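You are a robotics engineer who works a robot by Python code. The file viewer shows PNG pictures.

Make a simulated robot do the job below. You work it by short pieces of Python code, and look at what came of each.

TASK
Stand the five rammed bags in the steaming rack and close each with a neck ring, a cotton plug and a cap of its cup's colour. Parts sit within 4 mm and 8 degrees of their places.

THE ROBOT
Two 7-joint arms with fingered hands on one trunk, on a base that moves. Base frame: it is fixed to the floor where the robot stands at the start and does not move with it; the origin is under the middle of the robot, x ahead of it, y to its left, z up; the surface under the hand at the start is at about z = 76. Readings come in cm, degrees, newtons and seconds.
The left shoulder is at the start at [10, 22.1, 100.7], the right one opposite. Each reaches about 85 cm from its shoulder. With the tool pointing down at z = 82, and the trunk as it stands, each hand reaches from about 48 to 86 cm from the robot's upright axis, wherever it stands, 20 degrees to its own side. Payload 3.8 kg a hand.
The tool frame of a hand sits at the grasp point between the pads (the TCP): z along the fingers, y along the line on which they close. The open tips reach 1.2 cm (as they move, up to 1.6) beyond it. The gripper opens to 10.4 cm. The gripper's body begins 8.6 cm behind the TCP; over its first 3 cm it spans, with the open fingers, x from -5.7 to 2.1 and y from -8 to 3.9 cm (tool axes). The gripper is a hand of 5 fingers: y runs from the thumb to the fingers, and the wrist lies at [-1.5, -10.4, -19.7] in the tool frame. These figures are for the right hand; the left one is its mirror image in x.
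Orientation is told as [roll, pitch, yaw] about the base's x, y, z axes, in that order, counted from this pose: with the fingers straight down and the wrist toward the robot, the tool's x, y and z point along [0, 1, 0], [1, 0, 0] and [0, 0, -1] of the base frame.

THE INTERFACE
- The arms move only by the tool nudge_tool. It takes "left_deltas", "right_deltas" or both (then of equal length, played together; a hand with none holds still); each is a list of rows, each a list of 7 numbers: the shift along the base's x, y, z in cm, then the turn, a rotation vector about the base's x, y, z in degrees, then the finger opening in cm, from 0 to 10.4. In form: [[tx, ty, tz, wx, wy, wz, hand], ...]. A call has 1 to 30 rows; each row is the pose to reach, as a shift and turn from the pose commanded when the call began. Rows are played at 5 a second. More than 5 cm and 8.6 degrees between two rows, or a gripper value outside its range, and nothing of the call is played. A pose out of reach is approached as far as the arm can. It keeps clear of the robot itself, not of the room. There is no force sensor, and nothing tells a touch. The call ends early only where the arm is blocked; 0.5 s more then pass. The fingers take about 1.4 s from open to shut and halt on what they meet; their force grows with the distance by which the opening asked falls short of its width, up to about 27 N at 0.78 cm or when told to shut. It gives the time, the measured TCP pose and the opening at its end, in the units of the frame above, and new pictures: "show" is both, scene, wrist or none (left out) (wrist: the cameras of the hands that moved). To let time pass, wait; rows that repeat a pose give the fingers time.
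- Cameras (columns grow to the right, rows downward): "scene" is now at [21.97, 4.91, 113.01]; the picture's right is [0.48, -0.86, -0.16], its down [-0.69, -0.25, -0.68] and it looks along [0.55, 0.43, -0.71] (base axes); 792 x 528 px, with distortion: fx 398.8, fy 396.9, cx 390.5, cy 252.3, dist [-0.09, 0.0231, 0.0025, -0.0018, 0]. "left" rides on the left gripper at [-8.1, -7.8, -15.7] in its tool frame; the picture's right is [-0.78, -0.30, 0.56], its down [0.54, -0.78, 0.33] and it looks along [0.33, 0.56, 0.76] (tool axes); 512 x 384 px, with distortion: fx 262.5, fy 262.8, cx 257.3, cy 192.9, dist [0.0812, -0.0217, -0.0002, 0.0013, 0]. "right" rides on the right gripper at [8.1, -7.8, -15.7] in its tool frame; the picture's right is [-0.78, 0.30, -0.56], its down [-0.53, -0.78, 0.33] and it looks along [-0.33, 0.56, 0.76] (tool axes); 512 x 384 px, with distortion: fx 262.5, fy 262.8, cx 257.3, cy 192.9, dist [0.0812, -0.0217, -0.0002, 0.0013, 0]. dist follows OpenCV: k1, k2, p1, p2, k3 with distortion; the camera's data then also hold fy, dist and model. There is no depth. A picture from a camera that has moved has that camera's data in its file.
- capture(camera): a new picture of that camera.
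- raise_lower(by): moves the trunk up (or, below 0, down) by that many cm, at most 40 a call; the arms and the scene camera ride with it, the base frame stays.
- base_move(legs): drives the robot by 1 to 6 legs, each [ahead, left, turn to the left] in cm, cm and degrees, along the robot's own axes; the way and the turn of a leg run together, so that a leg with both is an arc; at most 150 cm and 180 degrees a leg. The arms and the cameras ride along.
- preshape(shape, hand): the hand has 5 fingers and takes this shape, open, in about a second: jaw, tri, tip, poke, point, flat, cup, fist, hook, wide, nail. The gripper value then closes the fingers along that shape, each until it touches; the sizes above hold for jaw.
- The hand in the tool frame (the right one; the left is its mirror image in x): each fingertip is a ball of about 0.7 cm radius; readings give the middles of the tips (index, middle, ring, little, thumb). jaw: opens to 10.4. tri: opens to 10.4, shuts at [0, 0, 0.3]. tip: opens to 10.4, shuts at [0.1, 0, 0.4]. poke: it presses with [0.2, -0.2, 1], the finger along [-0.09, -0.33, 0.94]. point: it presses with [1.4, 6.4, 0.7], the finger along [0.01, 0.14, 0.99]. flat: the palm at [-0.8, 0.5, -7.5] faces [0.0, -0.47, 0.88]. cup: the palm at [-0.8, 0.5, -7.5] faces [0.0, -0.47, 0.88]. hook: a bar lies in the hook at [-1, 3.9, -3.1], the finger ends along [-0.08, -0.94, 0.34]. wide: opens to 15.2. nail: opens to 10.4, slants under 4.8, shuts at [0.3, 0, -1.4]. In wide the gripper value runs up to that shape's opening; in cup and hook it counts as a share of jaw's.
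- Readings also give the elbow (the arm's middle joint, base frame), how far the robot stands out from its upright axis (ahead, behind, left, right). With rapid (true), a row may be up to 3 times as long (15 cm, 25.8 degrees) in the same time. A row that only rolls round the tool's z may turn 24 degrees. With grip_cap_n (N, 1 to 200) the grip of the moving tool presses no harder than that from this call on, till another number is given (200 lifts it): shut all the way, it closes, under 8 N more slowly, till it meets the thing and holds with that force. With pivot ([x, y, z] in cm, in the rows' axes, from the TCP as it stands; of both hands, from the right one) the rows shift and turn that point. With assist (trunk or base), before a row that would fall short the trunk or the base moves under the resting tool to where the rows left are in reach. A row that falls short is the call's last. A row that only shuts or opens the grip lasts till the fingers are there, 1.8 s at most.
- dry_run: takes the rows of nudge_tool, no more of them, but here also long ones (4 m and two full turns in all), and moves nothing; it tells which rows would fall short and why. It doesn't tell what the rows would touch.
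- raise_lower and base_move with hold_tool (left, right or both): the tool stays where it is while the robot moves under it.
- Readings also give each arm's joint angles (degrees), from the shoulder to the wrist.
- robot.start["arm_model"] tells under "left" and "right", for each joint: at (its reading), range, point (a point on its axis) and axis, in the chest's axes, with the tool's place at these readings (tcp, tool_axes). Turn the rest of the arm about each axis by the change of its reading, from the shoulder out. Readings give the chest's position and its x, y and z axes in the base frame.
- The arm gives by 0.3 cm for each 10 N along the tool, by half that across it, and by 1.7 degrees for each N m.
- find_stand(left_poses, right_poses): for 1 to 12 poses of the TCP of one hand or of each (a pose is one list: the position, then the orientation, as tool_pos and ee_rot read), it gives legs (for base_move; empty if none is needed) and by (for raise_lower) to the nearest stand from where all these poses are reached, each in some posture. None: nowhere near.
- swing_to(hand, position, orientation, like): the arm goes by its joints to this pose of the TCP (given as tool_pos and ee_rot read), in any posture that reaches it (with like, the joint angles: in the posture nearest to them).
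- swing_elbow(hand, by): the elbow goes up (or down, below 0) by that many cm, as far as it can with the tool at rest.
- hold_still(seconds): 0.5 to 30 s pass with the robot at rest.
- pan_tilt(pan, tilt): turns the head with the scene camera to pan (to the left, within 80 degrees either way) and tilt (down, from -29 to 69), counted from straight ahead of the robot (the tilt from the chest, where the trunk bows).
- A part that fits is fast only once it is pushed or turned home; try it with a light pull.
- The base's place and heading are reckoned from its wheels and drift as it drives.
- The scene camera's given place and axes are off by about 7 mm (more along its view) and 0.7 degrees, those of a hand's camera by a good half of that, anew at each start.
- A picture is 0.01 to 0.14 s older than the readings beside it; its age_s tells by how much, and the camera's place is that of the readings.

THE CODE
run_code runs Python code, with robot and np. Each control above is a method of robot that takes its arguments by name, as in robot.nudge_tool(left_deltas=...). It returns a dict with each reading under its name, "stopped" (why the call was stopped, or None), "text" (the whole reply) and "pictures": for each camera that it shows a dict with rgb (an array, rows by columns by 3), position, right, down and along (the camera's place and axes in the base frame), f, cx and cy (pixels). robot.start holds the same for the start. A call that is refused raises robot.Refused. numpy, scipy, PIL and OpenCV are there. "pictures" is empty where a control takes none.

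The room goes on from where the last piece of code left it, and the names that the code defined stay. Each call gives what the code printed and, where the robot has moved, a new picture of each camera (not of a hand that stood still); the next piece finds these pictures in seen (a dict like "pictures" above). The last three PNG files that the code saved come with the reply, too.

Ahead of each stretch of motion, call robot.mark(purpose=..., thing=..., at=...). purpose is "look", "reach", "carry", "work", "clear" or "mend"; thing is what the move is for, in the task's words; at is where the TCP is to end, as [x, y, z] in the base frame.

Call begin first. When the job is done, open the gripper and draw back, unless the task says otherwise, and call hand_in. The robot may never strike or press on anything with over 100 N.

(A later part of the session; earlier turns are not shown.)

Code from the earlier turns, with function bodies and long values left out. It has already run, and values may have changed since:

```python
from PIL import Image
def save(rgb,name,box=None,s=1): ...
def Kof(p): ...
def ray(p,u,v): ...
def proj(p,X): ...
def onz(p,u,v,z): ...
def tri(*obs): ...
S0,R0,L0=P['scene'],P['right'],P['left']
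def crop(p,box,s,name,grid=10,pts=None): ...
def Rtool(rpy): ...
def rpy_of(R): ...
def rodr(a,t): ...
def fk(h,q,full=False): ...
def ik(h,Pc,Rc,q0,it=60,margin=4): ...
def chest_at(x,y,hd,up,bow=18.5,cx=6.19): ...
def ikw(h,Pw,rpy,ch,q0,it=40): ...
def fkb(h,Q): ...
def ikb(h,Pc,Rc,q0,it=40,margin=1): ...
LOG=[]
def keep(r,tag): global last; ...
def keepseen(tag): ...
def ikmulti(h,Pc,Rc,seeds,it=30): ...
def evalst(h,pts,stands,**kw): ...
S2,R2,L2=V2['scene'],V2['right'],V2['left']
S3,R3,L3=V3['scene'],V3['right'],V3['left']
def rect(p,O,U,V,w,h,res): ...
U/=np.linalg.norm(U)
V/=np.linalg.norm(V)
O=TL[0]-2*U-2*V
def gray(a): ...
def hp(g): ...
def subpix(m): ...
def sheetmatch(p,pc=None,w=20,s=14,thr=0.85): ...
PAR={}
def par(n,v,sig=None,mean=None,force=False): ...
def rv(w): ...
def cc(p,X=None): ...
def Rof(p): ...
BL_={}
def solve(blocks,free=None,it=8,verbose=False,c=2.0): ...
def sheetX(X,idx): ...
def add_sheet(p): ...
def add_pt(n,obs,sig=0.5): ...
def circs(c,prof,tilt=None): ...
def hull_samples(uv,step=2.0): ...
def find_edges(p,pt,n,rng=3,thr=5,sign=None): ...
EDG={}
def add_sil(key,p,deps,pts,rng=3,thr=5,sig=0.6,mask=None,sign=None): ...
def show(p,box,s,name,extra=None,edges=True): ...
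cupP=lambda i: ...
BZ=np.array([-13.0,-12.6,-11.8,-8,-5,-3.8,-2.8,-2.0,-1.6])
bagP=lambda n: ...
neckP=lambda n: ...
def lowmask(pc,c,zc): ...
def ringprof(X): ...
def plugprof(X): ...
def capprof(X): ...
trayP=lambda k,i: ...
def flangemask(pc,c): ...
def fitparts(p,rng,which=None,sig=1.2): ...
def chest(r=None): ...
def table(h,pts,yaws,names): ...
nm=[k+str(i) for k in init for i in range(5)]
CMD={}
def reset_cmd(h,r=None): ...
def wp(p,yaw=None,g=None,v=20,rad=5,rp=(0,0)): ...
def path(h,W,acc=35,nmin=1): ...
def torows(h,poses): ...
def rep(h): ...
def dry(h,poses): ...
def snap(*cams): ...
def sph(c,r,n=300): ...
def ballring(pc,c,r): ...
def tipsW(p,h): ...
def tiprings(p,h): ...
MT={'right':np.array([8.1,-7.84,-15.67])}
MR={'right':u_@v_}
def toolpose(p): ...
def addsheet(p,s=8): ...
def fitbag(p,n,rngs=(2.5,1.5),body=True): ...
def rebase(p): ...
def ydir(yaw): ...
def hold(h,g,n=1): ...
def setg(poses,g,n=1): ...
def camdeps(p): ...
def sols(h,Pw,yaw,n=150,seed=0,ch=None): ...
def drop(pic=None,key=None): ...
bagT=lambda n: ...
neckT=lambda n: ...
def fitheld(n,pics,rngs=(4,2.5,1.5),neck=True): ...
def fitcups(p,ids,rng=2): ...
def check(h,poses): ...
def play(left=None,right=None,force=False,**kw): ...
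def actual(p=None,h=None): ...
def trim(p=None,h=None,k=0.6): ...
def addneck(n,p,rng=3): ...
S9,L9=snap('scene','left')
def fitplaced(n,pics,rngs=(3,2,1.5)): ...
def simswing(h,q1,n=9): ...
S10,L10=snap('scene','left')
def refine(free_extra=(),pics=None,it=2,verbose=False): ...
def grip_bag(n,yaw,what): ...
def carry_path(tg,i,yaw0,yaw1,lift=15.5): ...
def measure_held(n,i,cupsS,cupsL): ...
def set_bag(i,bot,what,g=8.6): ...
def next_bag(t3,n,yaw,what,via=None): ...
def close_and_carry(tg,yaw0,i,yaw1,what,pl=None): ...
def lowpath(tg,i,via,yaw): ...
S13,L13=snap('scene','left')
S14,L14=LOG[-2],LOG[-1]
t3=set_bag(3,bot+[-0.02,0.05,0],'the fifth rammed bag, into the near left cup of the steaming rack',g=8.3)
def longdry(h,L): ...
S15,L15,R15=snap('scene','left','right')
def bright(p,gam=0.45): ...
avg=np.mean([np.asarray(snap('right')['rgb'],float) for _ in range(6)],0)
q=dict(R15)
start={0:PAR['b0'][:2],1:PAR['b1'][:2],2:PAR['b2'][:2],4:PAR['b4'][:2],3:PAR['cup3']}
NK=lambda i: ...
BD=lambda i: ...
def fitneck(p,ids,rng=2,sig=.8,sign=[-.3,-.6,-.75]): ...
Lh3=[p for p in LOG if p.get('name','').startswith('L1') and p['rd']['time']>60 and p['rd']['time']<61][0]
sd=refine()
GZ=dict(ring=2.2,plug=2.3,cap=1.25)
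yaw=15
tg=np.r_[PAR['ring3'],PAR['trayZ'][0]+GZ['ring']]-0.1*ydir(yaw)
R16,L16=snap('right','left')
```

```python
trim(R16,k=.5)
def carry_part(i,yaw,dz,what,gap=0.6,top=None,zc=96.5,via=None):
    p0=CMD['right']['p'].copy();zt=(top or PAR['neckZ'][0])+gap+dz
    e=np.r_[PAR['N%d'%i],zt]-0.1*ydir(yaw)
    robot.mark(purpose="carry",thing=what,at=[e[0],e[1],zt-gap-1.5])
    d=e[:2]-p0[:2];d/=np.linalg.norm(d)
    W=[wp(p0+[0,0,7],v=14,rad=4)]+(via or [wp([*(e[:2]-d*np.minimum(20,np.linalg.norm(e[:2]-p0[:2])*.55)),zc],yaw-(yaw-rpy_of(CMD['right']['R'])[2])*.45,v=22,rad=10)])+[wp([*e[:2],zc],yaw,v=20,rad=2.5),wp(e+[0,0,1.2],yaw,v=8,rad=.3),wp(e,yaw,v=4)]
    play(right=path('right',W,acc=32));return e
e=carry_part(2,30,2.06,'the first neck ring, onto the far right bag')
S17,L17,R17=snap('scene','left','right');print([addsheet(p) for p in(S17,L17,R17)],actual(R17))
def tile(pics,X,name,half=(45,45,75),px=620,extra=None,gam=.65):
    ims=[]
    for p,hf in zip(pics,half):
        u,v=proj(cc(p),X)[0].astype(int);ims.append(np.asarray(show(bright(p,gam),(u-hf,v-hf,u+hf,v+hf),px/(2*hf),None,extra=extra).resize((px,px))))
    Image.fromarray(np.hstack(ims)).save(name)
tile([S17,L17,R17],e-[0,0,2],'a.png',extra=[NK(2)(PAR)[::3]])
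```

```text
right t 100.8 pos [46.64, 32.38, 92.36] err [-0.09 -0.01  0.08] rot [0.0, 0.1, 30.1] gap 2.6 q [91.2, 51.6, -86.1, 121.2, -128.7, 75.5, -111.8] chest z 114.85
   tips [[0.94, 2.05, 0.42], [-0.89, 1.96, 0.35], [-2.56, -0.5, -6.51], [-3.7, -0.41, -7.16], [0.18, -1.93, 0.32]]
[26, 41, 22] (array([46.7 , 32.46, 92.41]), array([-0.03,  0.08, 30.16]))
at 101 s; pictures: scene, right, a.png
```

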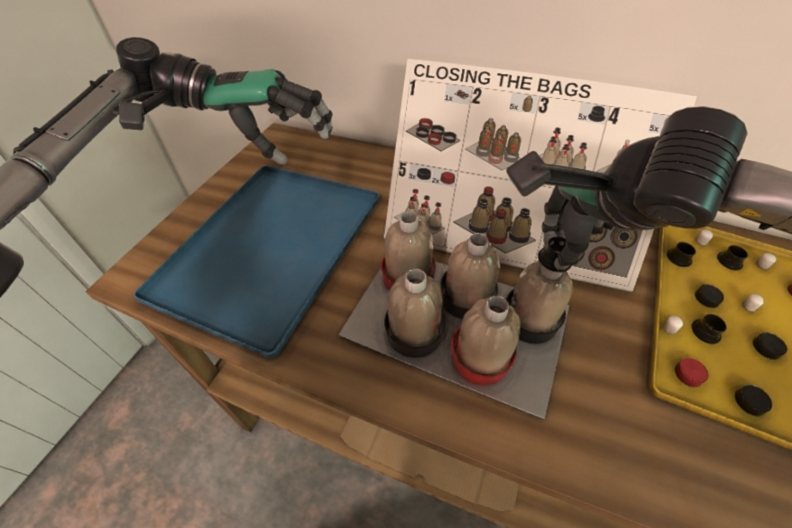

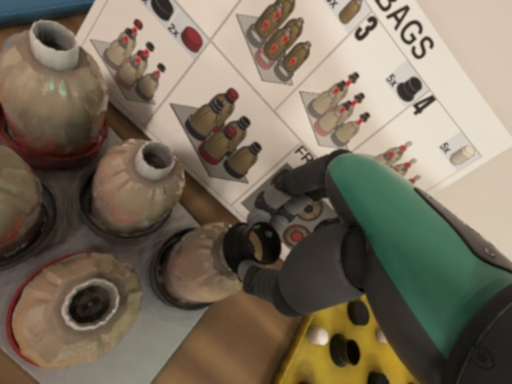

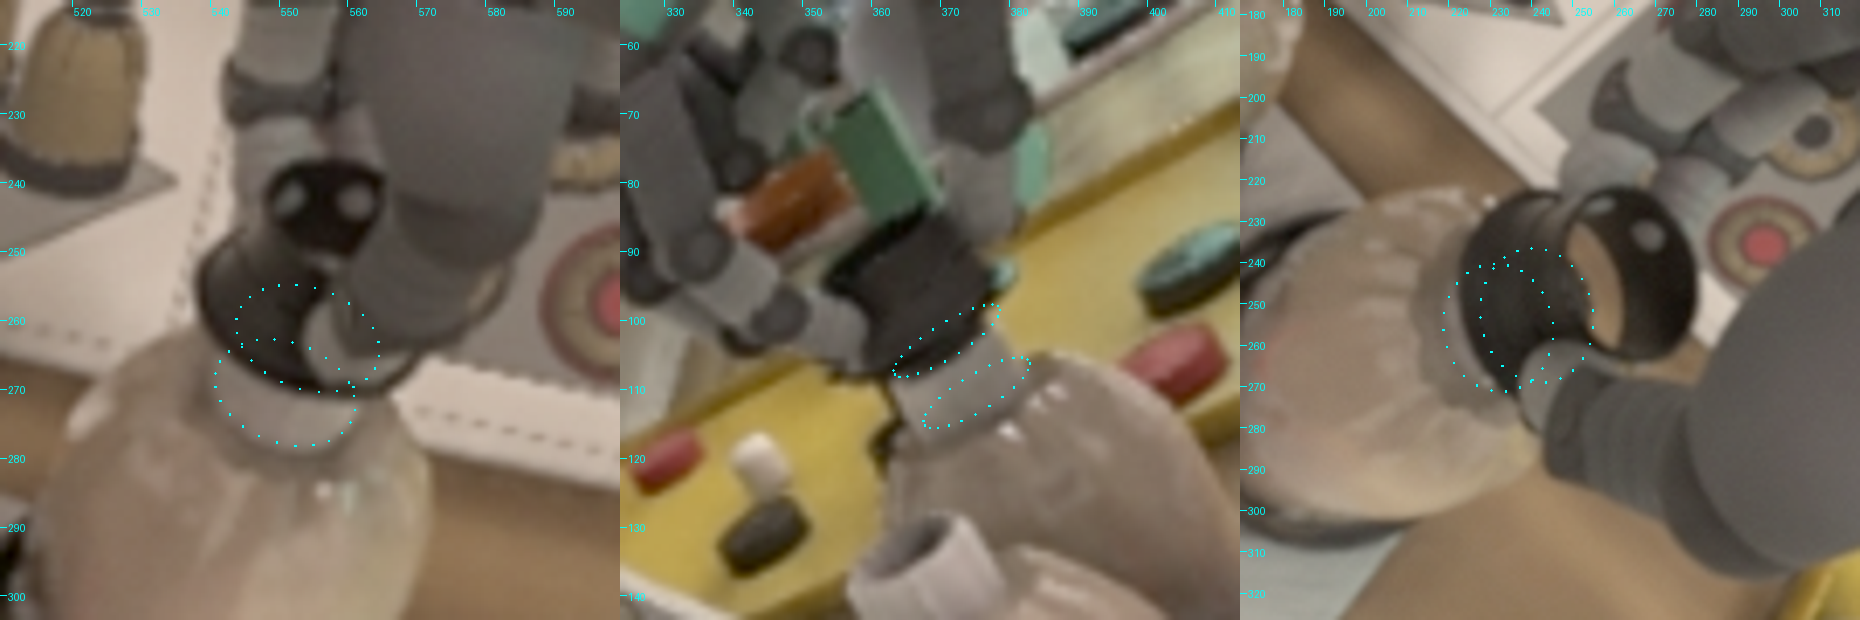

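```python
def hand_spheres(h='right',r=None):
    r=r or last;t=np.array(r[h+'_tool_pos']);R=Rtool(r[h+'_ee_rot']);tp=np.array(r[h+'_fingertips']);out=[]
    def chain(pts):
        for (a,ra),(b,rb) in zip(pts[:-1],pts[1:]):
            for s in np.linspace(0,1,5): out.append(np.r_[t+R@(np.array(a)*(1-s)+np.array(b)*s),ra*(1-s)+rb*s])
    T=tp[4];chain([(T+[0,-.1,.2],.9),(T+[0,-1.3,-.9],1.1),(T+[0,-2.6,-3.6],1.2),(T+[0,-3.2,-7],1.9)])
    for F in tp[:2]: chain([(F+[0,0,.15],.8),(F+[0,1.3,-.8],.9),(F+[0,2.6,-2.6],.95),(F+[0,1.8,-7],1.1)])
    return np.array(out)
def occl(pc,X3,sp):
    o=pc['position'];d=X3-o;L=np.linalg.norm(d,axis=1);d/=L[:,None];c=sp[:,:3]-o;t=d@c.T
    dist2=(c*c).sum(1)[None]-t*t
    return ((dist2<sp[:,3]**2)&(t<L[:,None]+0.2)).any(1)
def add_part(key,p,deps,pts,axis,side,rng,sign,sp,thr=5,sig=.8,lim=0.0):
    pc=cc(p);X3=pts(PAR);uv=proj(pc,X3);c=X3.mean(0);d=proj(pc,c+axis)[0]-proj(pc,c)[0];d/=np.linalg.norm(d)
    def mask(pt,n):
        k=((pt[:,None]-uv[None])**2).sum(2).argmin(1);m=~occl(pc,X3[k],sp) if sp is not None else np.ones(len(pt),bool)
        return m if side==0 else m&(side*(n@d)>lim)
    add_sil(key,p,deps,pts,rng,thr=thr,sig=sig,mask=mask,sign=sign)
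DK=[.58,.58,.58];UP=np.array([0,0,1.])
def pcirc(n,prof): return lambda X:circs(X[n][:3],prof,X[n][3:])
def localsolve(pics,free,it=4):
    names=[p['name'] for p in pics]
    return solve([b for k,b in BL_.items() if k[1] in names],free=list(free)+['e_'+a for a in names],it=it)
def fit_ring(n,pics,rngs=(3,2,1.5),sp='hand'):
    sp=hand_spheres() if isinstance(sp,str) else sp
    for rng in rngs:
        for p in pics:
            k=1.5 if p['cam']=='right' else 1
            add_part(n+'f',p,[n],pcirc(n,[(0,2.08),(0.08,2.08)]),UP,-1,rng*k,DK,sp,lim=-.15)
            add_part(n+'t',p,[n],pcirc(n,[(2.42,1.53)]),UP,1,rng*k,DK,sp,lim=-.1)
        sd=localsolve(pics,[n])
    return sd[n]
def vis_necks(p,ids,sp,rng=2):
    for i in ids: add_part('N%d'%i,p,['N%d'%i,'neckZ','neckS'],NK(i),UP,0,rng,[-.3,-.6,-.75],sp,thr=4)
sp=hand_spheres()
for p in(S17,L17,R17): vis_necks(p,[0,1,3,4],sp,3 if p is R17 else 2)
sd=refine(verbose=True)
t,_=actual(R17);par('r0',[*(t+0.1*ydir(30)-[0,0,2.06]),0,0],[.3,.3,.2,2,2],force=True)
print(fit_ring('r0',[S17,L17,R17]),PAR['r0'],PAR['N2'],PAR['neckZ'])
for n in('m_right','e_'+R17['name'],'e_'+L17['name'],'e_'+S17['name']):print(n,PAR[n])
print('in tool',Rtool([0,0,30]).T@(PAR['r0'][:3]-t))
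tile([S17,L17,R17],e-[0,0,2],'a.png',extra=[NK(2)(PAR)[::3]]);show(R17,(0,0,300,384),3.5,'b.png')
```

```text
n 17726 median|r| 0.18455843503163766 step 0.20116080435220565
[0.03 0.02 0.03 0.71 1.19] [46.83 32.58 90.26  1.14  1.47] [46.84 32.43] [89.6]
m_right [-0.28 -0.31 -0.08 -0.03  0.19 -0.09]
e_R143 [-0.04 -0.05 -0.03  0.07  0.1  -0.06]
e_L142 [-0.04 -0.01  0.07 -0.07 -0.05 -0.06]
e_S141 [ 0.01  0.02  0.01  0.01 -0.02 -0.  ]
in tool [0.04 0.16 2.15]
at 101 s; pictures: a.png, b.png
```

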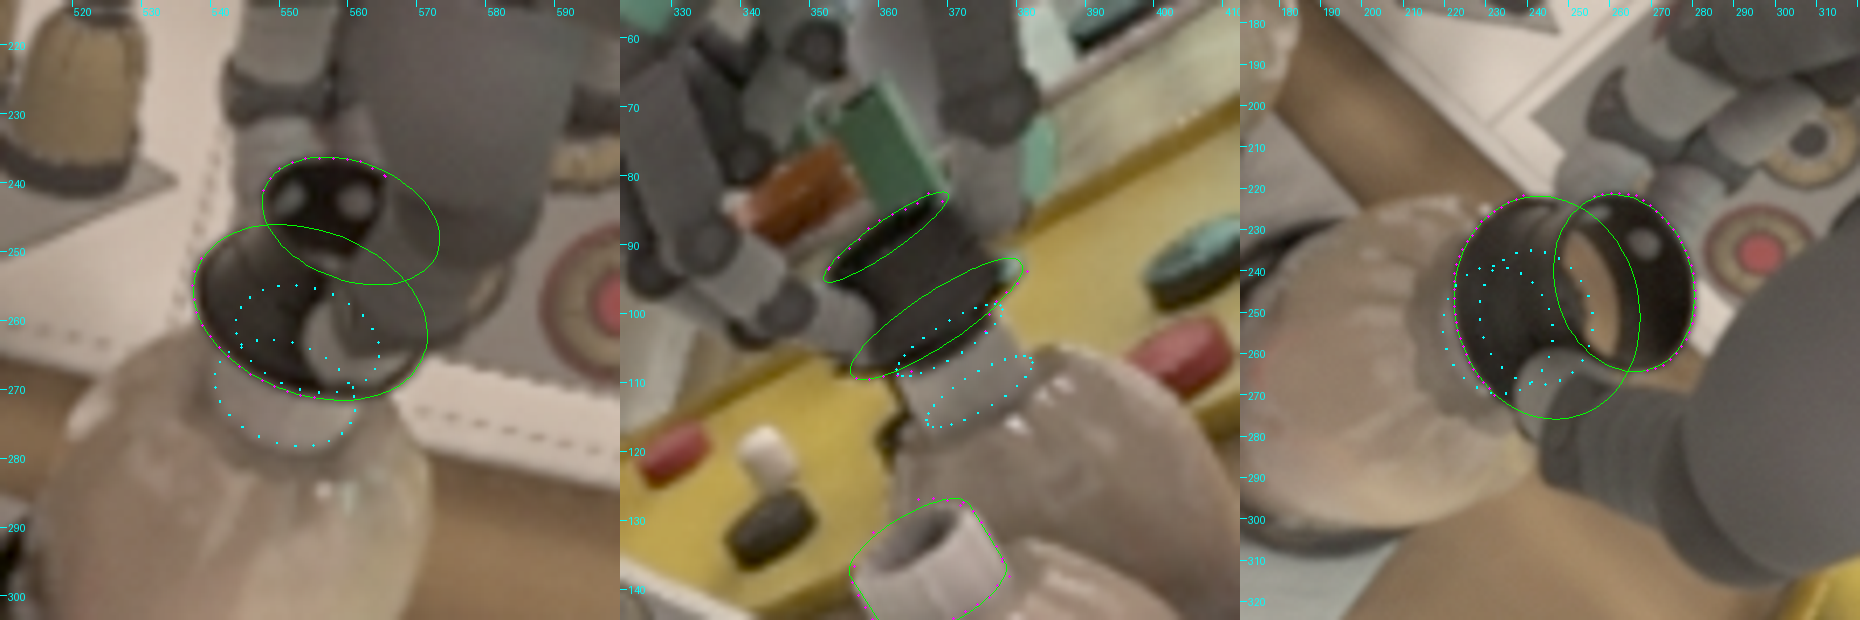

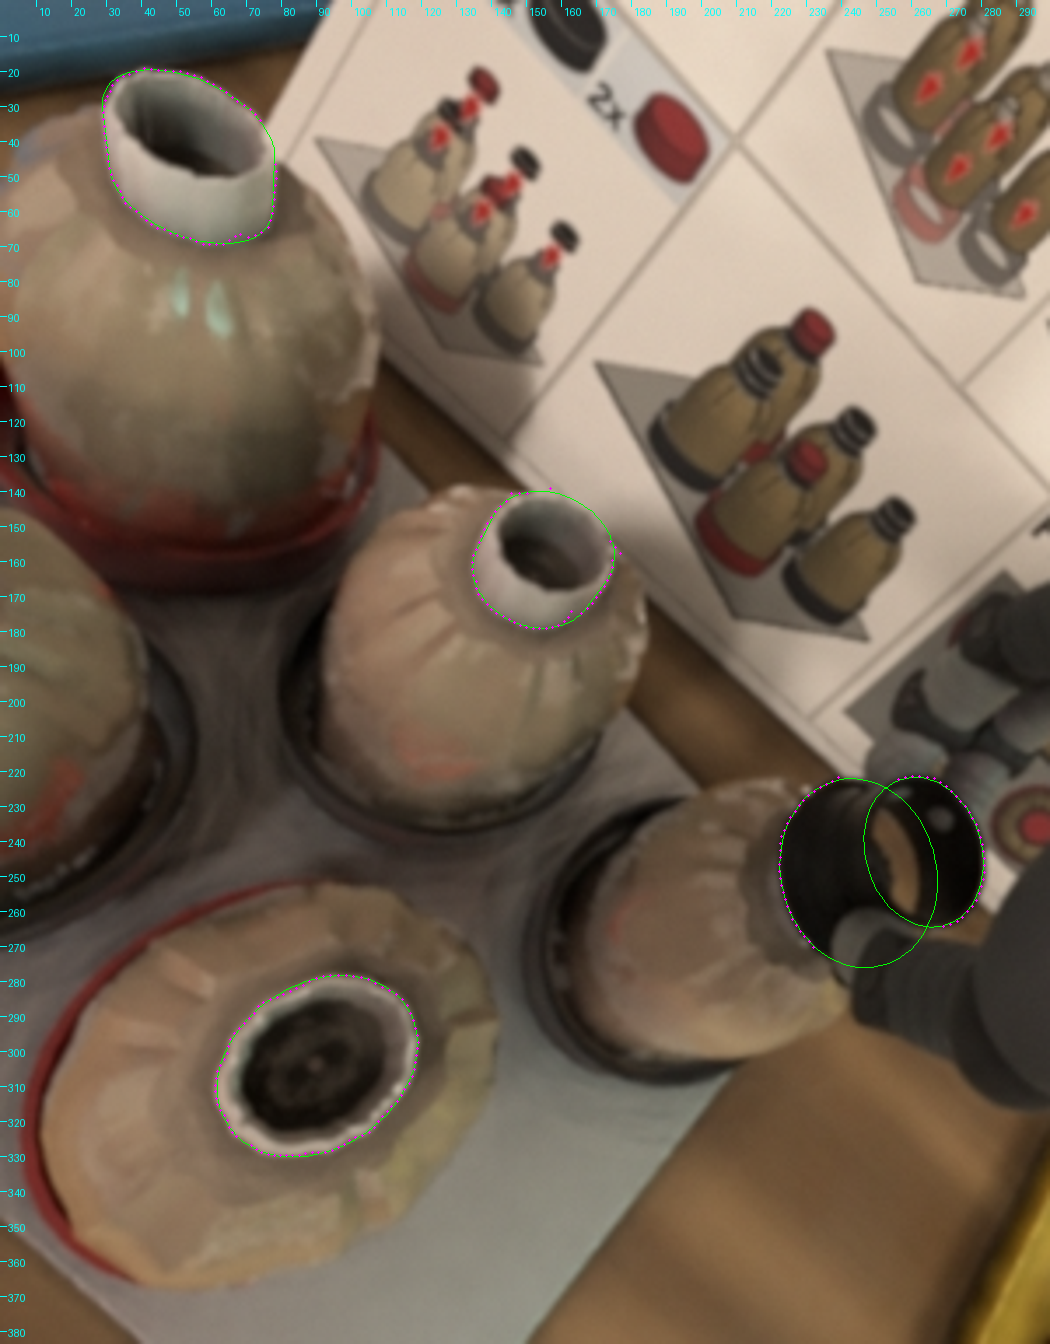

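```python
def axis_at(n,s): return PAR[n][:3]+rv(np.r_[PAR[n][3:],0])@[0,0,s]
def lower(d,what,v=3.0,first=.45):
    p0=CMD['right']['p'].copy();t3=p0+d
    robot.mark(purpose="work",thing=what,at=t3.tolist())
    play(right=path('right',[wp([*t3[:2],p0[2]-first],v=v*.7,rad=.2),wp(t3,v=v)],acc=15));return t3
LEDGE=PAR['neckZ'][0]-1.56
d=np.r_[PAR['N2']-axis_at('r0',1.2)[:2],LEDGE-PAR['r0'][2]-0.3];print(d)
t3=lower(d,'the first neck ring, pushed over the neck')
S18,L18,R18=snap('scene','left','right');[addsheet(p) for p in(S18,L18,R18)];sp=hand_spheres()
for p in(S18,L18,R18): vis_necks(p,[0,1,3,4],sp,3 if p is R18 else 2)
t,_=actual(R18);par('r1',[*(t+0.1*ydir(30)-[0,0,2.06]),0,0],[.3,.3,.2,2,2],force=True)
print(fit_ring('r1',[S18,L18,R18]),PAR['r1'],PAR['N2'],LEDGE);print('in tool',Rtool([0,0,30]).T@(PAR['r1'][:3]-t))
tile([S18,L18,R18],t-[0,0,1.5],'a.png',extra=[NK(2)(PAR)[::3]])
```

```text
[-0.02 -0.12 -2.51]
right t 102.4 pos [46.75, 32.21, 89.99] err [ 0.04 -0.06  0.22] rot [-0.2, -0.3, 30.1] gap 2.56 q [88.6, 51.9, -87.8, 121.2, -132.6, 73.4, -110.4] chest z 114.86
   tips [[0.86, 1.87, 0.4], [-0.89, 1.96, 0.35], [-2.56, -0.5, -6.51], [-3.7, -0.41, -7.16], [0.18, -1.93, 0.32]]
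[0.03 0.02 0.03 0.71 1.22] [46.72 32.44 87.88  0.48  1.22] [46.84 32.43] 88.04372402159842
in tool [0.09 0.16 2.06]
at 102 s; pictures: scene, right, a.png
```

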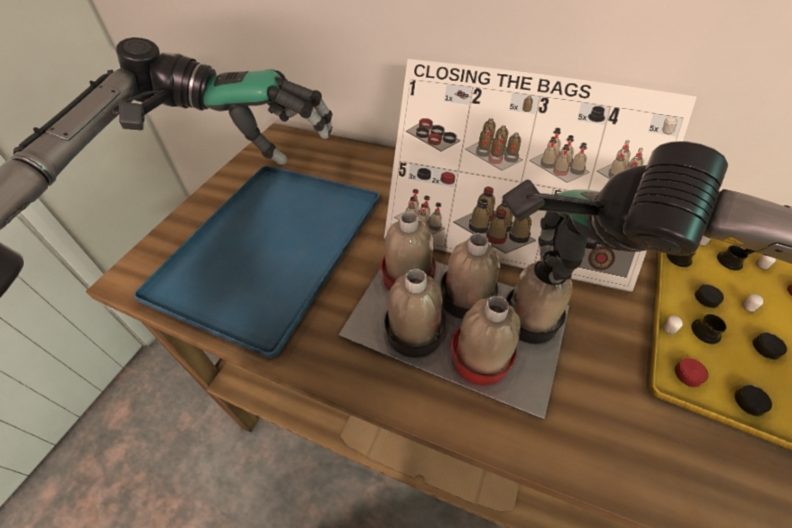

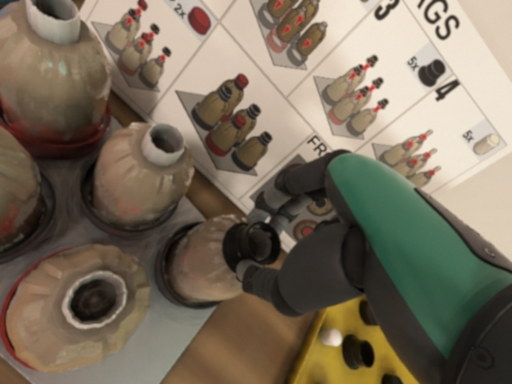

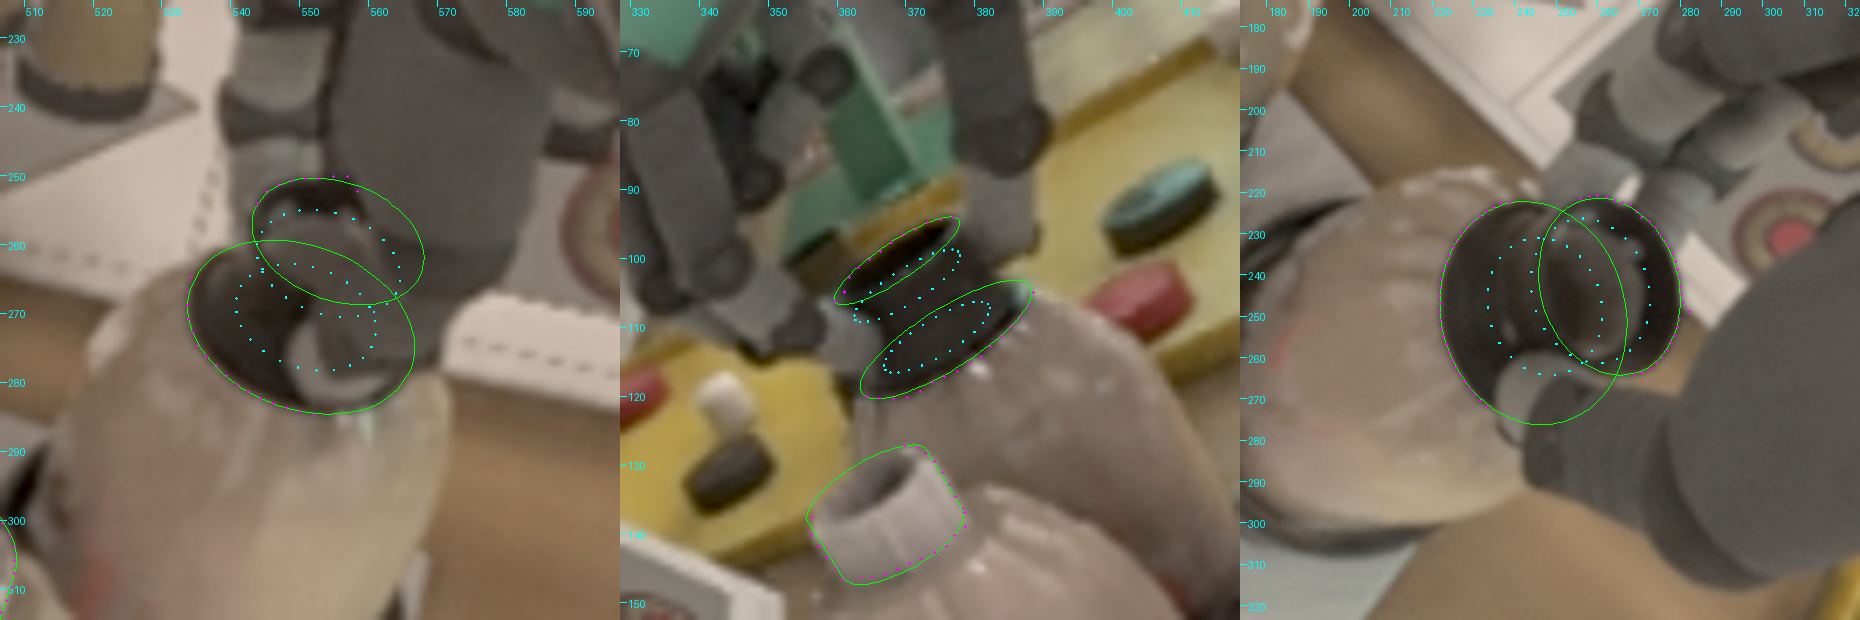

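```python
def look3(i,cams=('scene','left','right'),others=None):
    ps=snap(*cams);sp=hand_spheres()
    for p in ps:
        addsheet(p)
        for j in range(5):
            if j!=i: landmark(p,j,sp)
    return ps
STATE={j:'neck' for j in range(5)}
def landmark(p,j,sp):
    rng=3 if p['cam']=='right' else 2
    if STATE[j]=='neck': vis_necks(p,[j],sp,rng)
    elif STATE[j] in('ring','plug'):
        n='RG%d'%j;add_part(n+'f',p,[n],pcirc(n,[(0,2.08),(0.08,2.08)]),UP,-1,rng,DK,sp,lim=-.15,sig=1.0)
        if STATE[j]=='ring': add_part(n+'t',p,[n],pcirc(n,[(2.42,1.53)]),UP,1,rng,DK,sp,lim=-.1,sig=1.0)
    elif STATE[j]=='cap':
        n='RG%d'%j;add_part(n+'f',p,[n],pcirc(n,[(0,2.08),(0.08,2.08)]),UP,-1,rng,DK,sp,lim=.2,sig=1.0)
CNT=[10]
def newn(k): CNT[0]+=1;return k+'_%d'%CNT[0]
def meas_ring(i,dz=2.08,name='a.png'):
    ps=look3(i);t,e_=actual(ps[2]);n=newn('r');par(n,[*(t+0.14*ydir(e_[2])-[0,0,dz]),0,0],[.3,.3,.3,1.5,1.5],force=True)
    fit_ring(n,ps);print(n,PAR[n],'off neck',axis_at(n,1.2)[:2]-PAR['N%d'%i],'in tool',Rtool(e_).T@(PAR[n][:3]-t),'tcp err',t-CMD['right']['p'])
    tile(ps,t-[0,0,1.5],name,extra=[NK(i)(PAR)[::3]]);return n,ps
p0=CMD['right']['p'].copy()
play(right=path('right',[wp(p0+[0.05,0,-.3],v=1.5)],nmin=2))
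n,ps=meas_ring(2)
```

```text
right t 103.1 pos [46.63, 32.35, 89.93] err [-0.13  0.08  0.46] rot [-0.2, -0.5, 30.1] gap 2.59 q [88.5, 51.7, -87.9, 121.0, -133.0, 73.2, -110.3] chest z 114.85
   tips [[0.85, 1.87, 0.34], [-0.89, 1.96, 0.35], [-2.56, -0.5, -6.51], [-3.7, -0.41, -7.16], [0.1, -2.04, 0.3]]
r_11 [46.73 32.46 87.85  0.56  0.66] off neck [-0.09  0.02] in tool [0.04 0.12 2.  ] tcp err [-0.13  0.09  0.37]
at 103 s; pictures: scene, a.png
```

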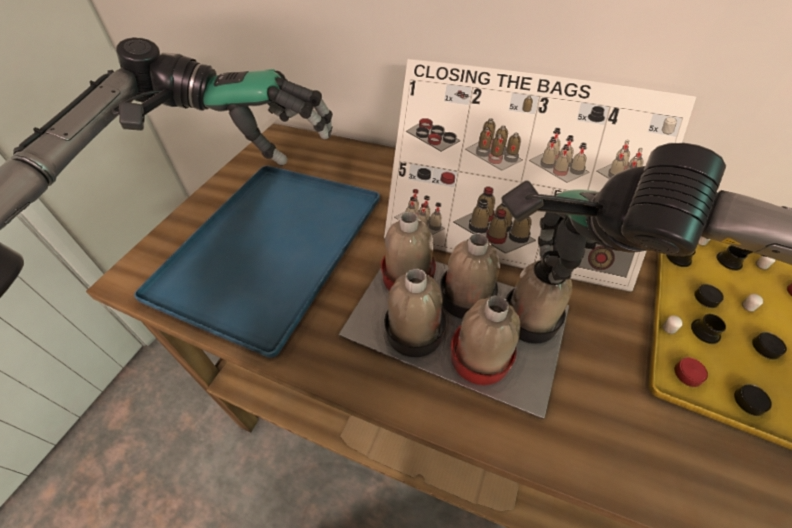

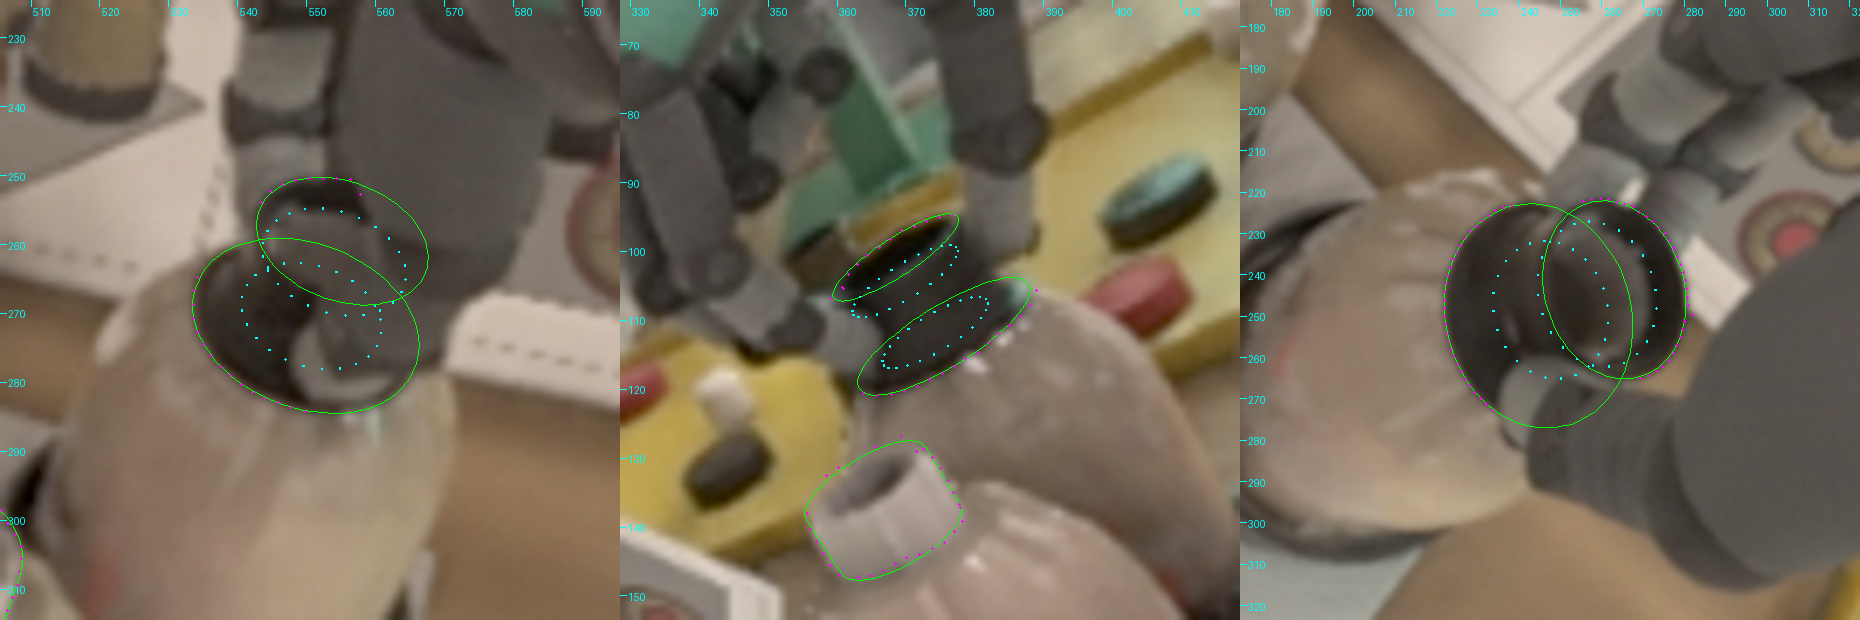

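```python
par('RG2',PAR[n],[.3,.3,.1,1,1],force=True);STATE[2]='ring'
SBR=tri((cc(S3),633,292),(cc(S2),693,379),(cc(L2),439,125),(cc(R2),81,149))[0];STR=tri((cc(S3),695,98),(cc(S2),779,181),(cc(L2),351,11))[0]
SBL=tri((cc(S3),385,240),(cc(S2),463,276),(cc(R3),123,162))[0];STL=tri((cc(S3),407.5,61.5),(cc(S2),503,132),(cc(R3),223,19))[0]
print(SBR,STR,SBL,STL,'strut',tri((cc(R0),120,21),(cc(R2),111,70),(cc(S0),474,142)))
TC=[tri((cc(R0),49,229),(cc(S0),471.5,315),(cc(R2),52,249))[0],tri((cc(R0),167,39),(cc(S0),517,133),(cc(R2),151,83))[0],tri((cc(R0),284,121),(cc(R2),255,146))[0],tri((cc(R0),254,291),(cc(S0),766,368),(cc(R2),219,295))[0]];print(np.array(TC))
for nme,yaw in[('ring0',20),('ring1',10),('plug0',0),('plug0',15),('plug1',0),('cap0',0),('ring4',0)]:
    print(nme,yaw,longdry('right',[[46.8,32.4,96,30],[58,10,92,yaw],[*PAR[nme],84,yaw],[*PAR[nme],78.3,yaw]])[:150])
    for q,m,el in sols('right',[*PAR[nme],78.4],yaw)[:4]: print('     ',np.round(q),round(m),np.round(el))
```

```text
[61.28 20.84 76.54] [ 75.31  25.76 102.44] [48.39 60.9  76.05] [ 61.79  65.13 102.52] strut (array([79.65, 27.04, 76.06]), [0.06, 0.04, 0.02])
[[ 45.74  14.29  76.62]
 [ 82.09  20.22  77.54]
 [ 86.02  -6.53  77.89]
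 [ 50.   -12.66  77.51]]
ring0 20 every row is in reach
      [ 71.  47. -72.  60.  62. -44.  23.] 58 [ 37.  -6. 105.]
      [ 58.  41. -45.  60.  48. -52.  15.] 58 [ 35.  -4. 101.]
      [ 50.  30. -19.  60.  32. -59.   5.] 53 [34. -1. 97.]
      [ 48.  15.   7.  60.  13. -65. -10.] 38 [32.  5. 95.]
ring1 10 every row is in reach
      [ 57.  22.   6.  42.  13. -57.  -7.] 40 [35.  3. 99.]
      [ 59.  33. -23.  42.  36. -53.   5.] 40 [ 36.  -1. 101.]
      [ 68.  42. -54.  42.  56. -46.  13.] 40 [ 37.  -4. 104.]
      [ 62.  10.  36.  42. -11. -57. -20.] 33 [36.  7. 99.]
plug0 0 every row is in reach
      [  89.   26. -122.   20.  -75.   35. -153.] 18 [ 39.   5. 108.]
      [ 74.  23. -35.  20.  30. -46.  20.] 18 [ 38.   6. 105.]
      [ 72.  18.  -9.  20.   8. -48.  14.] 18 [ 38.   7. 104.]
      [ 77.  26. -60.  20.  51. -44.  24.] 18 [ 39.   5. 106.]
plug0 15 right hand would fall short: row 4 (row 4: joint 7 at its end (1 is at the shoulder); short by 2.9 cm and 0.0 degrees; another posture of the arm reac
      [ 84.  13. 103.  11.  98.  39. 156.] 9 [ 39.   6. 107.]
      [ 81.  24. -74.  11.  83. -39.  -7.] 9 [ 39.   6. 107.]
      [ 78.  23. -48.  11.  59. -41.  -8.] 9 [ 39.   6. 107.]
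      [ 81.  13.  78.  11. -58. -41. -22.] 9 [ 39.   6. 107.]
plug1 0 every row is in reach
      [ 67.  28.  -8.  25.  19. -49.   3.] 23 [ 38.   1. 103.]
      [ 69.  33. -33.  25.  40. -46.   9.] 23 [ 38.  -0. 104.]
      [ 68.  21.  22.  25.  -5. -49.  -5.] 23 [ 38.   3. 103.]
      [ 74.  37. -61.  25.  61. -42.  14.] 23 [ 38.  -1. 106.]
cap0 0 every row is in reach
      [ 54.  22.  27.  47.   2. -60. -11.] 45 [34.  1. 98.]
      [ 50.  34.   2.  47.  23. -57.   1.] 45 [34. -4. 98.]
      [ 55.  47. -31.  47.  46. -51.  13.] 45 [ 34.  -8. 102.]
      [ 64.  53. -56.  47.  60. -45.  20.] 45 [ 35.  -9. 105.]
ring4 0 every row is in reach
      [ 21.  66. -16.  81.  49. -51.  30.] 63 [ 27. -18. 102.]
      [ 37.  76. -44.  81.  57. -43.  38.] 63 [ 28. -19. 107.]
      [ 58.  79. -69.  81.  60. -39.  42.] 63 [ 29. -19. 110.]
      [ 19.  42.  12.  81.  31. -65.  11.] 50 [ 25. -12.  94.]
at 103 s; pictures: scene
```

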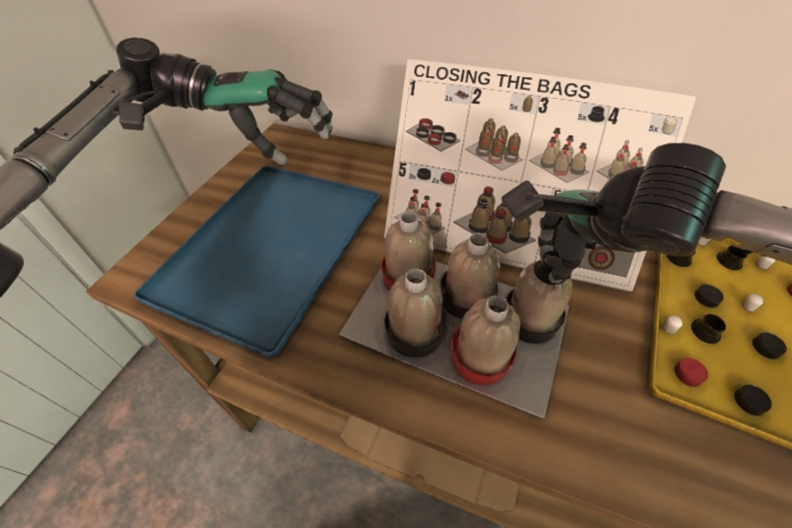

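```python
ONTRAY=set(nm)-{'ring3'}
def release(what,g,up=.35):
    c=CMD['right'];robot.mark(purpose="clear",thing=what,at=[c['p'][0],c['p'][1],95.0])
    play(right=[(c['p']+[0,0,up*.6],c['R'],max(last['right_finger_gap']+.4,g-1.0)),(c['p']+[0,0,up],c['R'],g),(c['p']+[0,0,up],c['R'],g)],quiet=True)
def to_part(name,yaw,g,what,hov=3.0,via=None,zc=96.0,rp=(0,0)):
    k=name[:-1];p0=CMD['right']['p'].copy();tg=np.r_[PAR[name],PAR['trayZ'][0]+GZ[k]]-0.1*ydir(yaw)
    robot.mark(purpose="reach",thing=what,at=tg.tolist())
    y0=rpy_of(CMD['right']['R'])[2];d=tg[:2]-p0[:2];L=np.linalg.norm(d);d/=L;s=min(max(14,(p0[1]-22)/max(-d[1],.3)),L*.7)
    W=[wp([*p0[:2],zc],v=12,rad=2.5)]+(via or [wp([*(p0[:2]+d*s),zc],y0+(yaw-y0)*s/L,g,v=22,rad=8)])+[wp(tg+[0,0,hov+6],yaw,g,v=22,rad=4,rp=rp),wp(tg+[0,0,hov],yaw,g,v=9,rp=rp)]
    play(right=path('right',W,acc=32))
    R=snap('right');sp=hand_spheres();pc=cc(R)
    vis=[n for n in ONTRAY if not occl(pc,trayP(n[:-1],int(n[-1]))(PAR)[::6],sp*[1,1,1,1.15]).any() and proj(pc,[*PAR[n],77.5])[0][0]<310]
    for rng in(4,2.5,1.5):
        fitparts(R,rng,which=vis,sig=1.5)
        if name not in vis:
            i=int(name[-1]);add_part(name,R,[name,k+'S','trayZ'],trayP(k,i),UP,0,rng,[0,0,-1] if k=='plug' else [.5,.85,0],sp,thr=8,sig=1.5)
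        localsolve([R],[],it=3)
    old=PAR[name].copy();solve([b for kk,b in BL_.items() if kk[1]==R['name'] or kk[0]==name],free=[name,'e_'+R['name']],it=3)
    # the hand's true place, from its camera
    pc=cc(R);m=PAR['m_right'];Rn=rv(m[3:]).T@pc['Rm'];Rt=Rn.T@MR['right'];tc=pc['position']-Rn.T@m[:3]-Rt@MT['right']
    print(name,old,'->',PAR[name],'vis',len(vis),'cam tcp err',tc-CMD['right']['p'],rpy_of(Rt))
    show(R,(100,60,380,340),3.5,'a.png');return R,tc,Rt
def true_tool(p):
    pc=cc(p);h=p['cam'];m=PAR['m_'+h];Rn=rv(m[3:]).T@pc['Rm'];Rt=Rn.T@MR[h];return pc['position']-Rn.T@m[:3]-Rt@MT[h],Rt
def trim2(p,k=.6):
    h=p['cam'];tc,Rt=true_tool(p);t=.65*tc+.35*np.array(last[h+'_tool_pos']);e=.6*rpy_of(Rt)+.4*np.array(last[h+'_ee_rot']);c=CMD[h];e0=rpy_of(c['R'])
    c['p']=c['p']+k*(t-c['p']);c['R']=Rtool(e0+k*.7*(e-e0))
def pinch(name,yaw,g,R,cap=14,rp=(0,0)):
    trim2(R);k=name[:-1];tg=np.r_[PAR[name],PAR['trayZ'][0]+GZ[k]]-0.1*ydir(yaw)
    play(right=path('right',[wp(tg+[0,0,1.8],yaw,g,v=7,rad=.6,rp=rp),wp(tg,yaw,g,v=6,rp=rp)]),quiet=True)
    play(right=hold('right',0),grip_cap_n=cap);ONTRAY.discard(name)
GZ['ring']=2.1
release('the first neck ring',4.4)
R,tc,Rt=to_part('ring2',20,4.6,'the second neck ring')
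S,L=snap('scene','left')
for p in(S,L):
    addsheet(p);[landmark(p,j,None) for j in range(5) if j!=2]
fit_ring('RG2',[S,L],sp=None);print(PAR['RG2'],PAR['N2']);tile([S,L],PAR['RG2'][:3]+[0,0,1],'b.png',half=(40,40),extra=[NK(2)(PAR)[::3]])
```

```text
right t 107.8 pos [59.99, 9.47, 81.25] err [-0.16  0.06 -0.1 ] rot [0.0, 0.2, 20.3] gap 4.55 q [77.0, 78.8, -88.2, 105.3, -126.9, 43.9, -132.6] chest z 114.87
   tips [[0.89, 2.99, 0.44], [-0.92, 3.0, 0.38], [-2.45, -0.75, -5.63], [-3.64, -0.9, -6.17], [-0.04, -3.05, 0.31]]
ring2 [60.25  9.45] -> [60.24  9.44] vis 4 cam tcp err [-0.12  0.04 -0.05] [-0.05  0.19 20.44]
[46.74 32.42 87.82  0.53  0.68] [46.84 32.43]
at 108 s; pictures: scene, right, a.png, b.png
```

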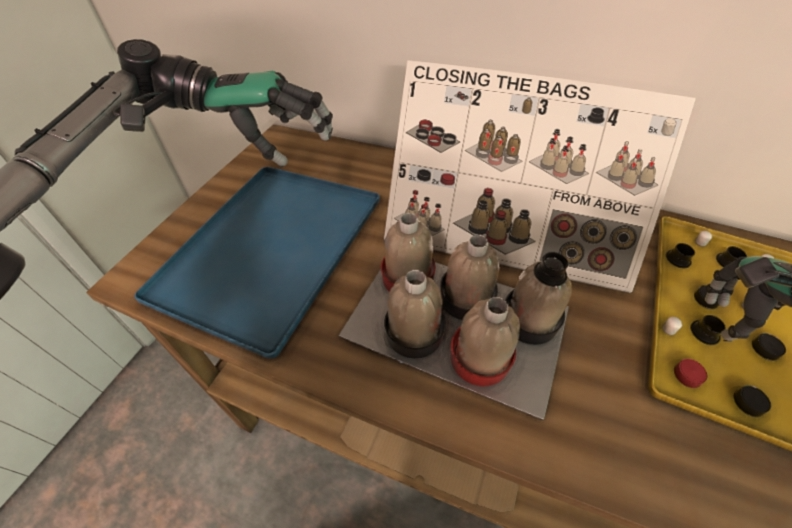

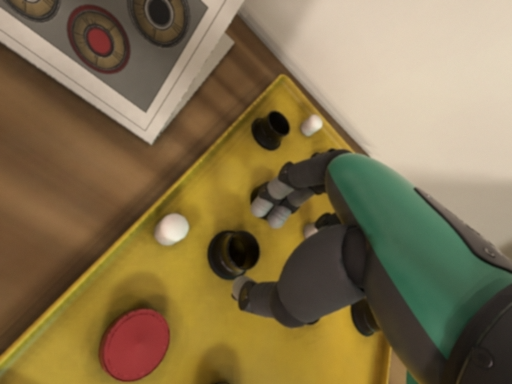

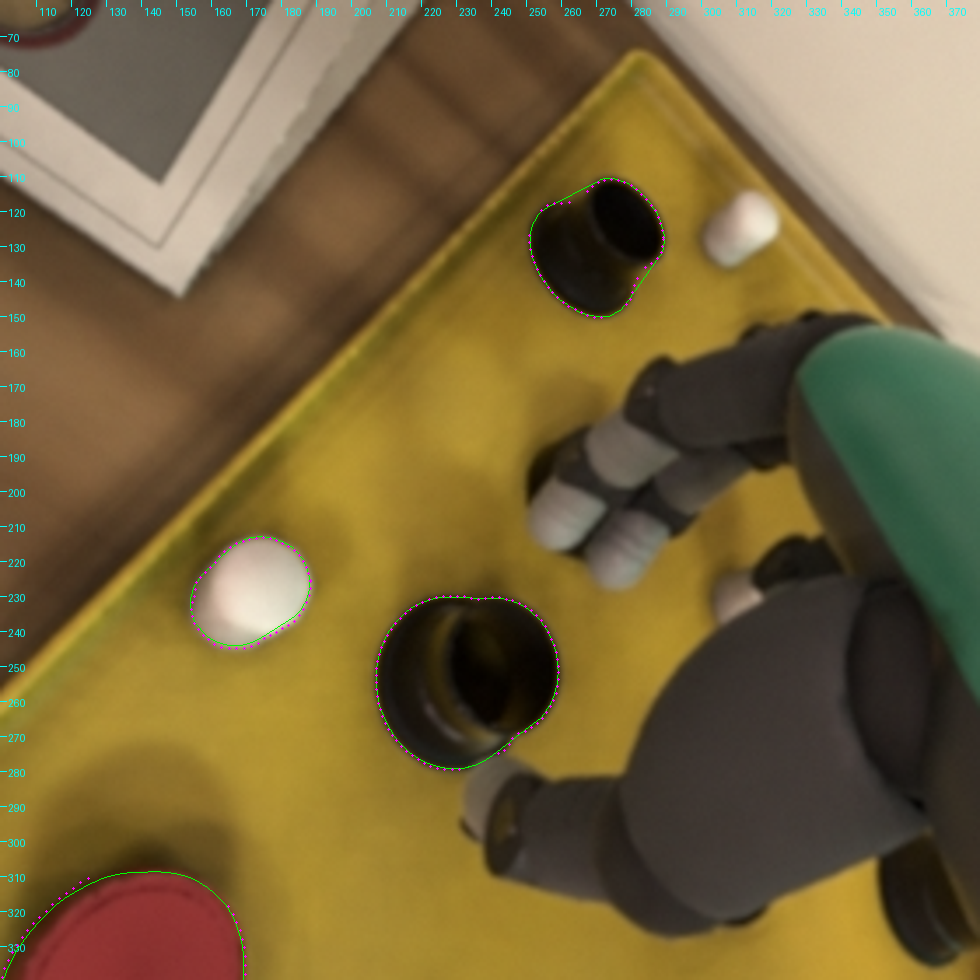

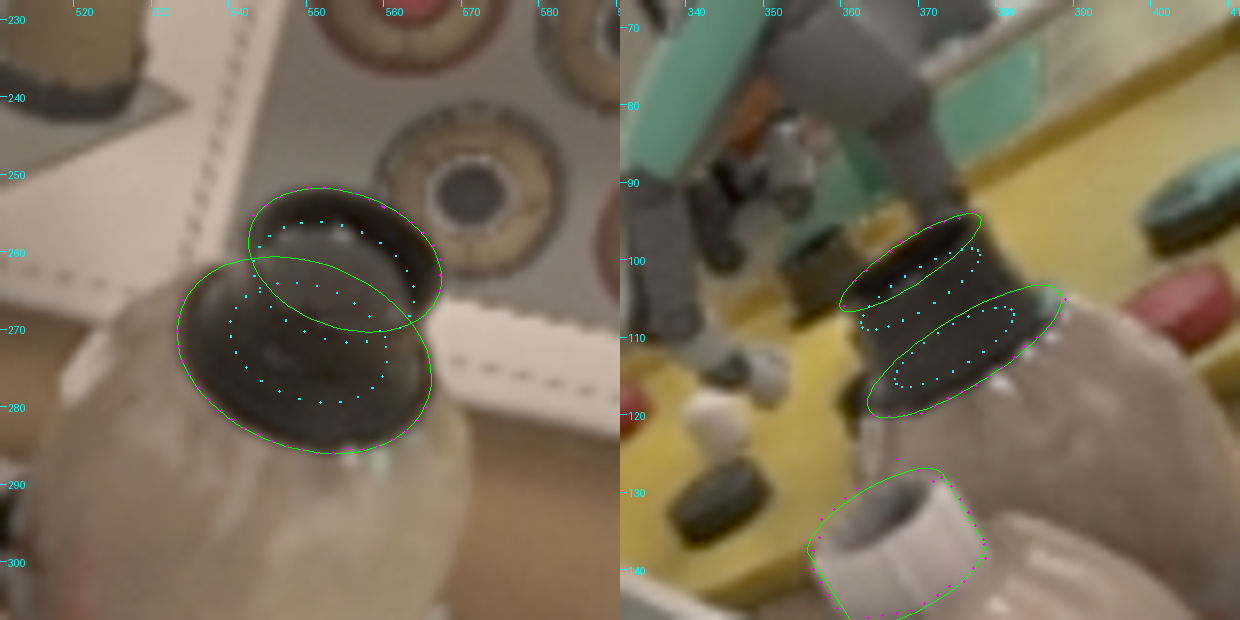

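```python
pinch('ring2',20,4.4,R)
e=carry_part(4,10,2.1,'the second neck ring, onto the near right bag')
n,ps=meas_ring(4)
```

```text
right t 110.8 pos [60.17, 9.44, 78.41] err [0.02 0.03 0.06] rot [0.0, -0.3, 19.9] gap 2.42 q [78.8, 77.1, -94.8, 103.0, -131.2, 39.7, -127.8] chest z 114.81
   tips [[0.96, 2.04, 0.46], [-0.79, 1.85, 0.35], [-2.45, -0.64, -6.08], [-3.6, -0.77, -6.67], [-0.01, -1.99, 0.3]]
right t 114.9 pos [37.14, 35.26, 92.25] err [ 0.18 -0.18 -0.05] rot [-0.2, -0.2, 9.9] gap 2.52 q [94.7, 34.2, -91.5, 127.4, -130.1, 100.1, -74.9] chest z 115.04
   tips [[0.96, 2.04, 0.46], [-0.88, 1.91, 0.37], [-2.5, -0.49, -6.67], [-3.62, -0.52, -7.1], [-0.01, -1.99, 0.3]]
r_12 [37.09 35.46 90.25  0.31  0.53] off neck [ 0.04 -0.  ] in tool [ 0.16 -0.04  2.07] tcp err [ 0.19 -0.12  0.01]
at 115 s; pictures: scene, right, a.png
```

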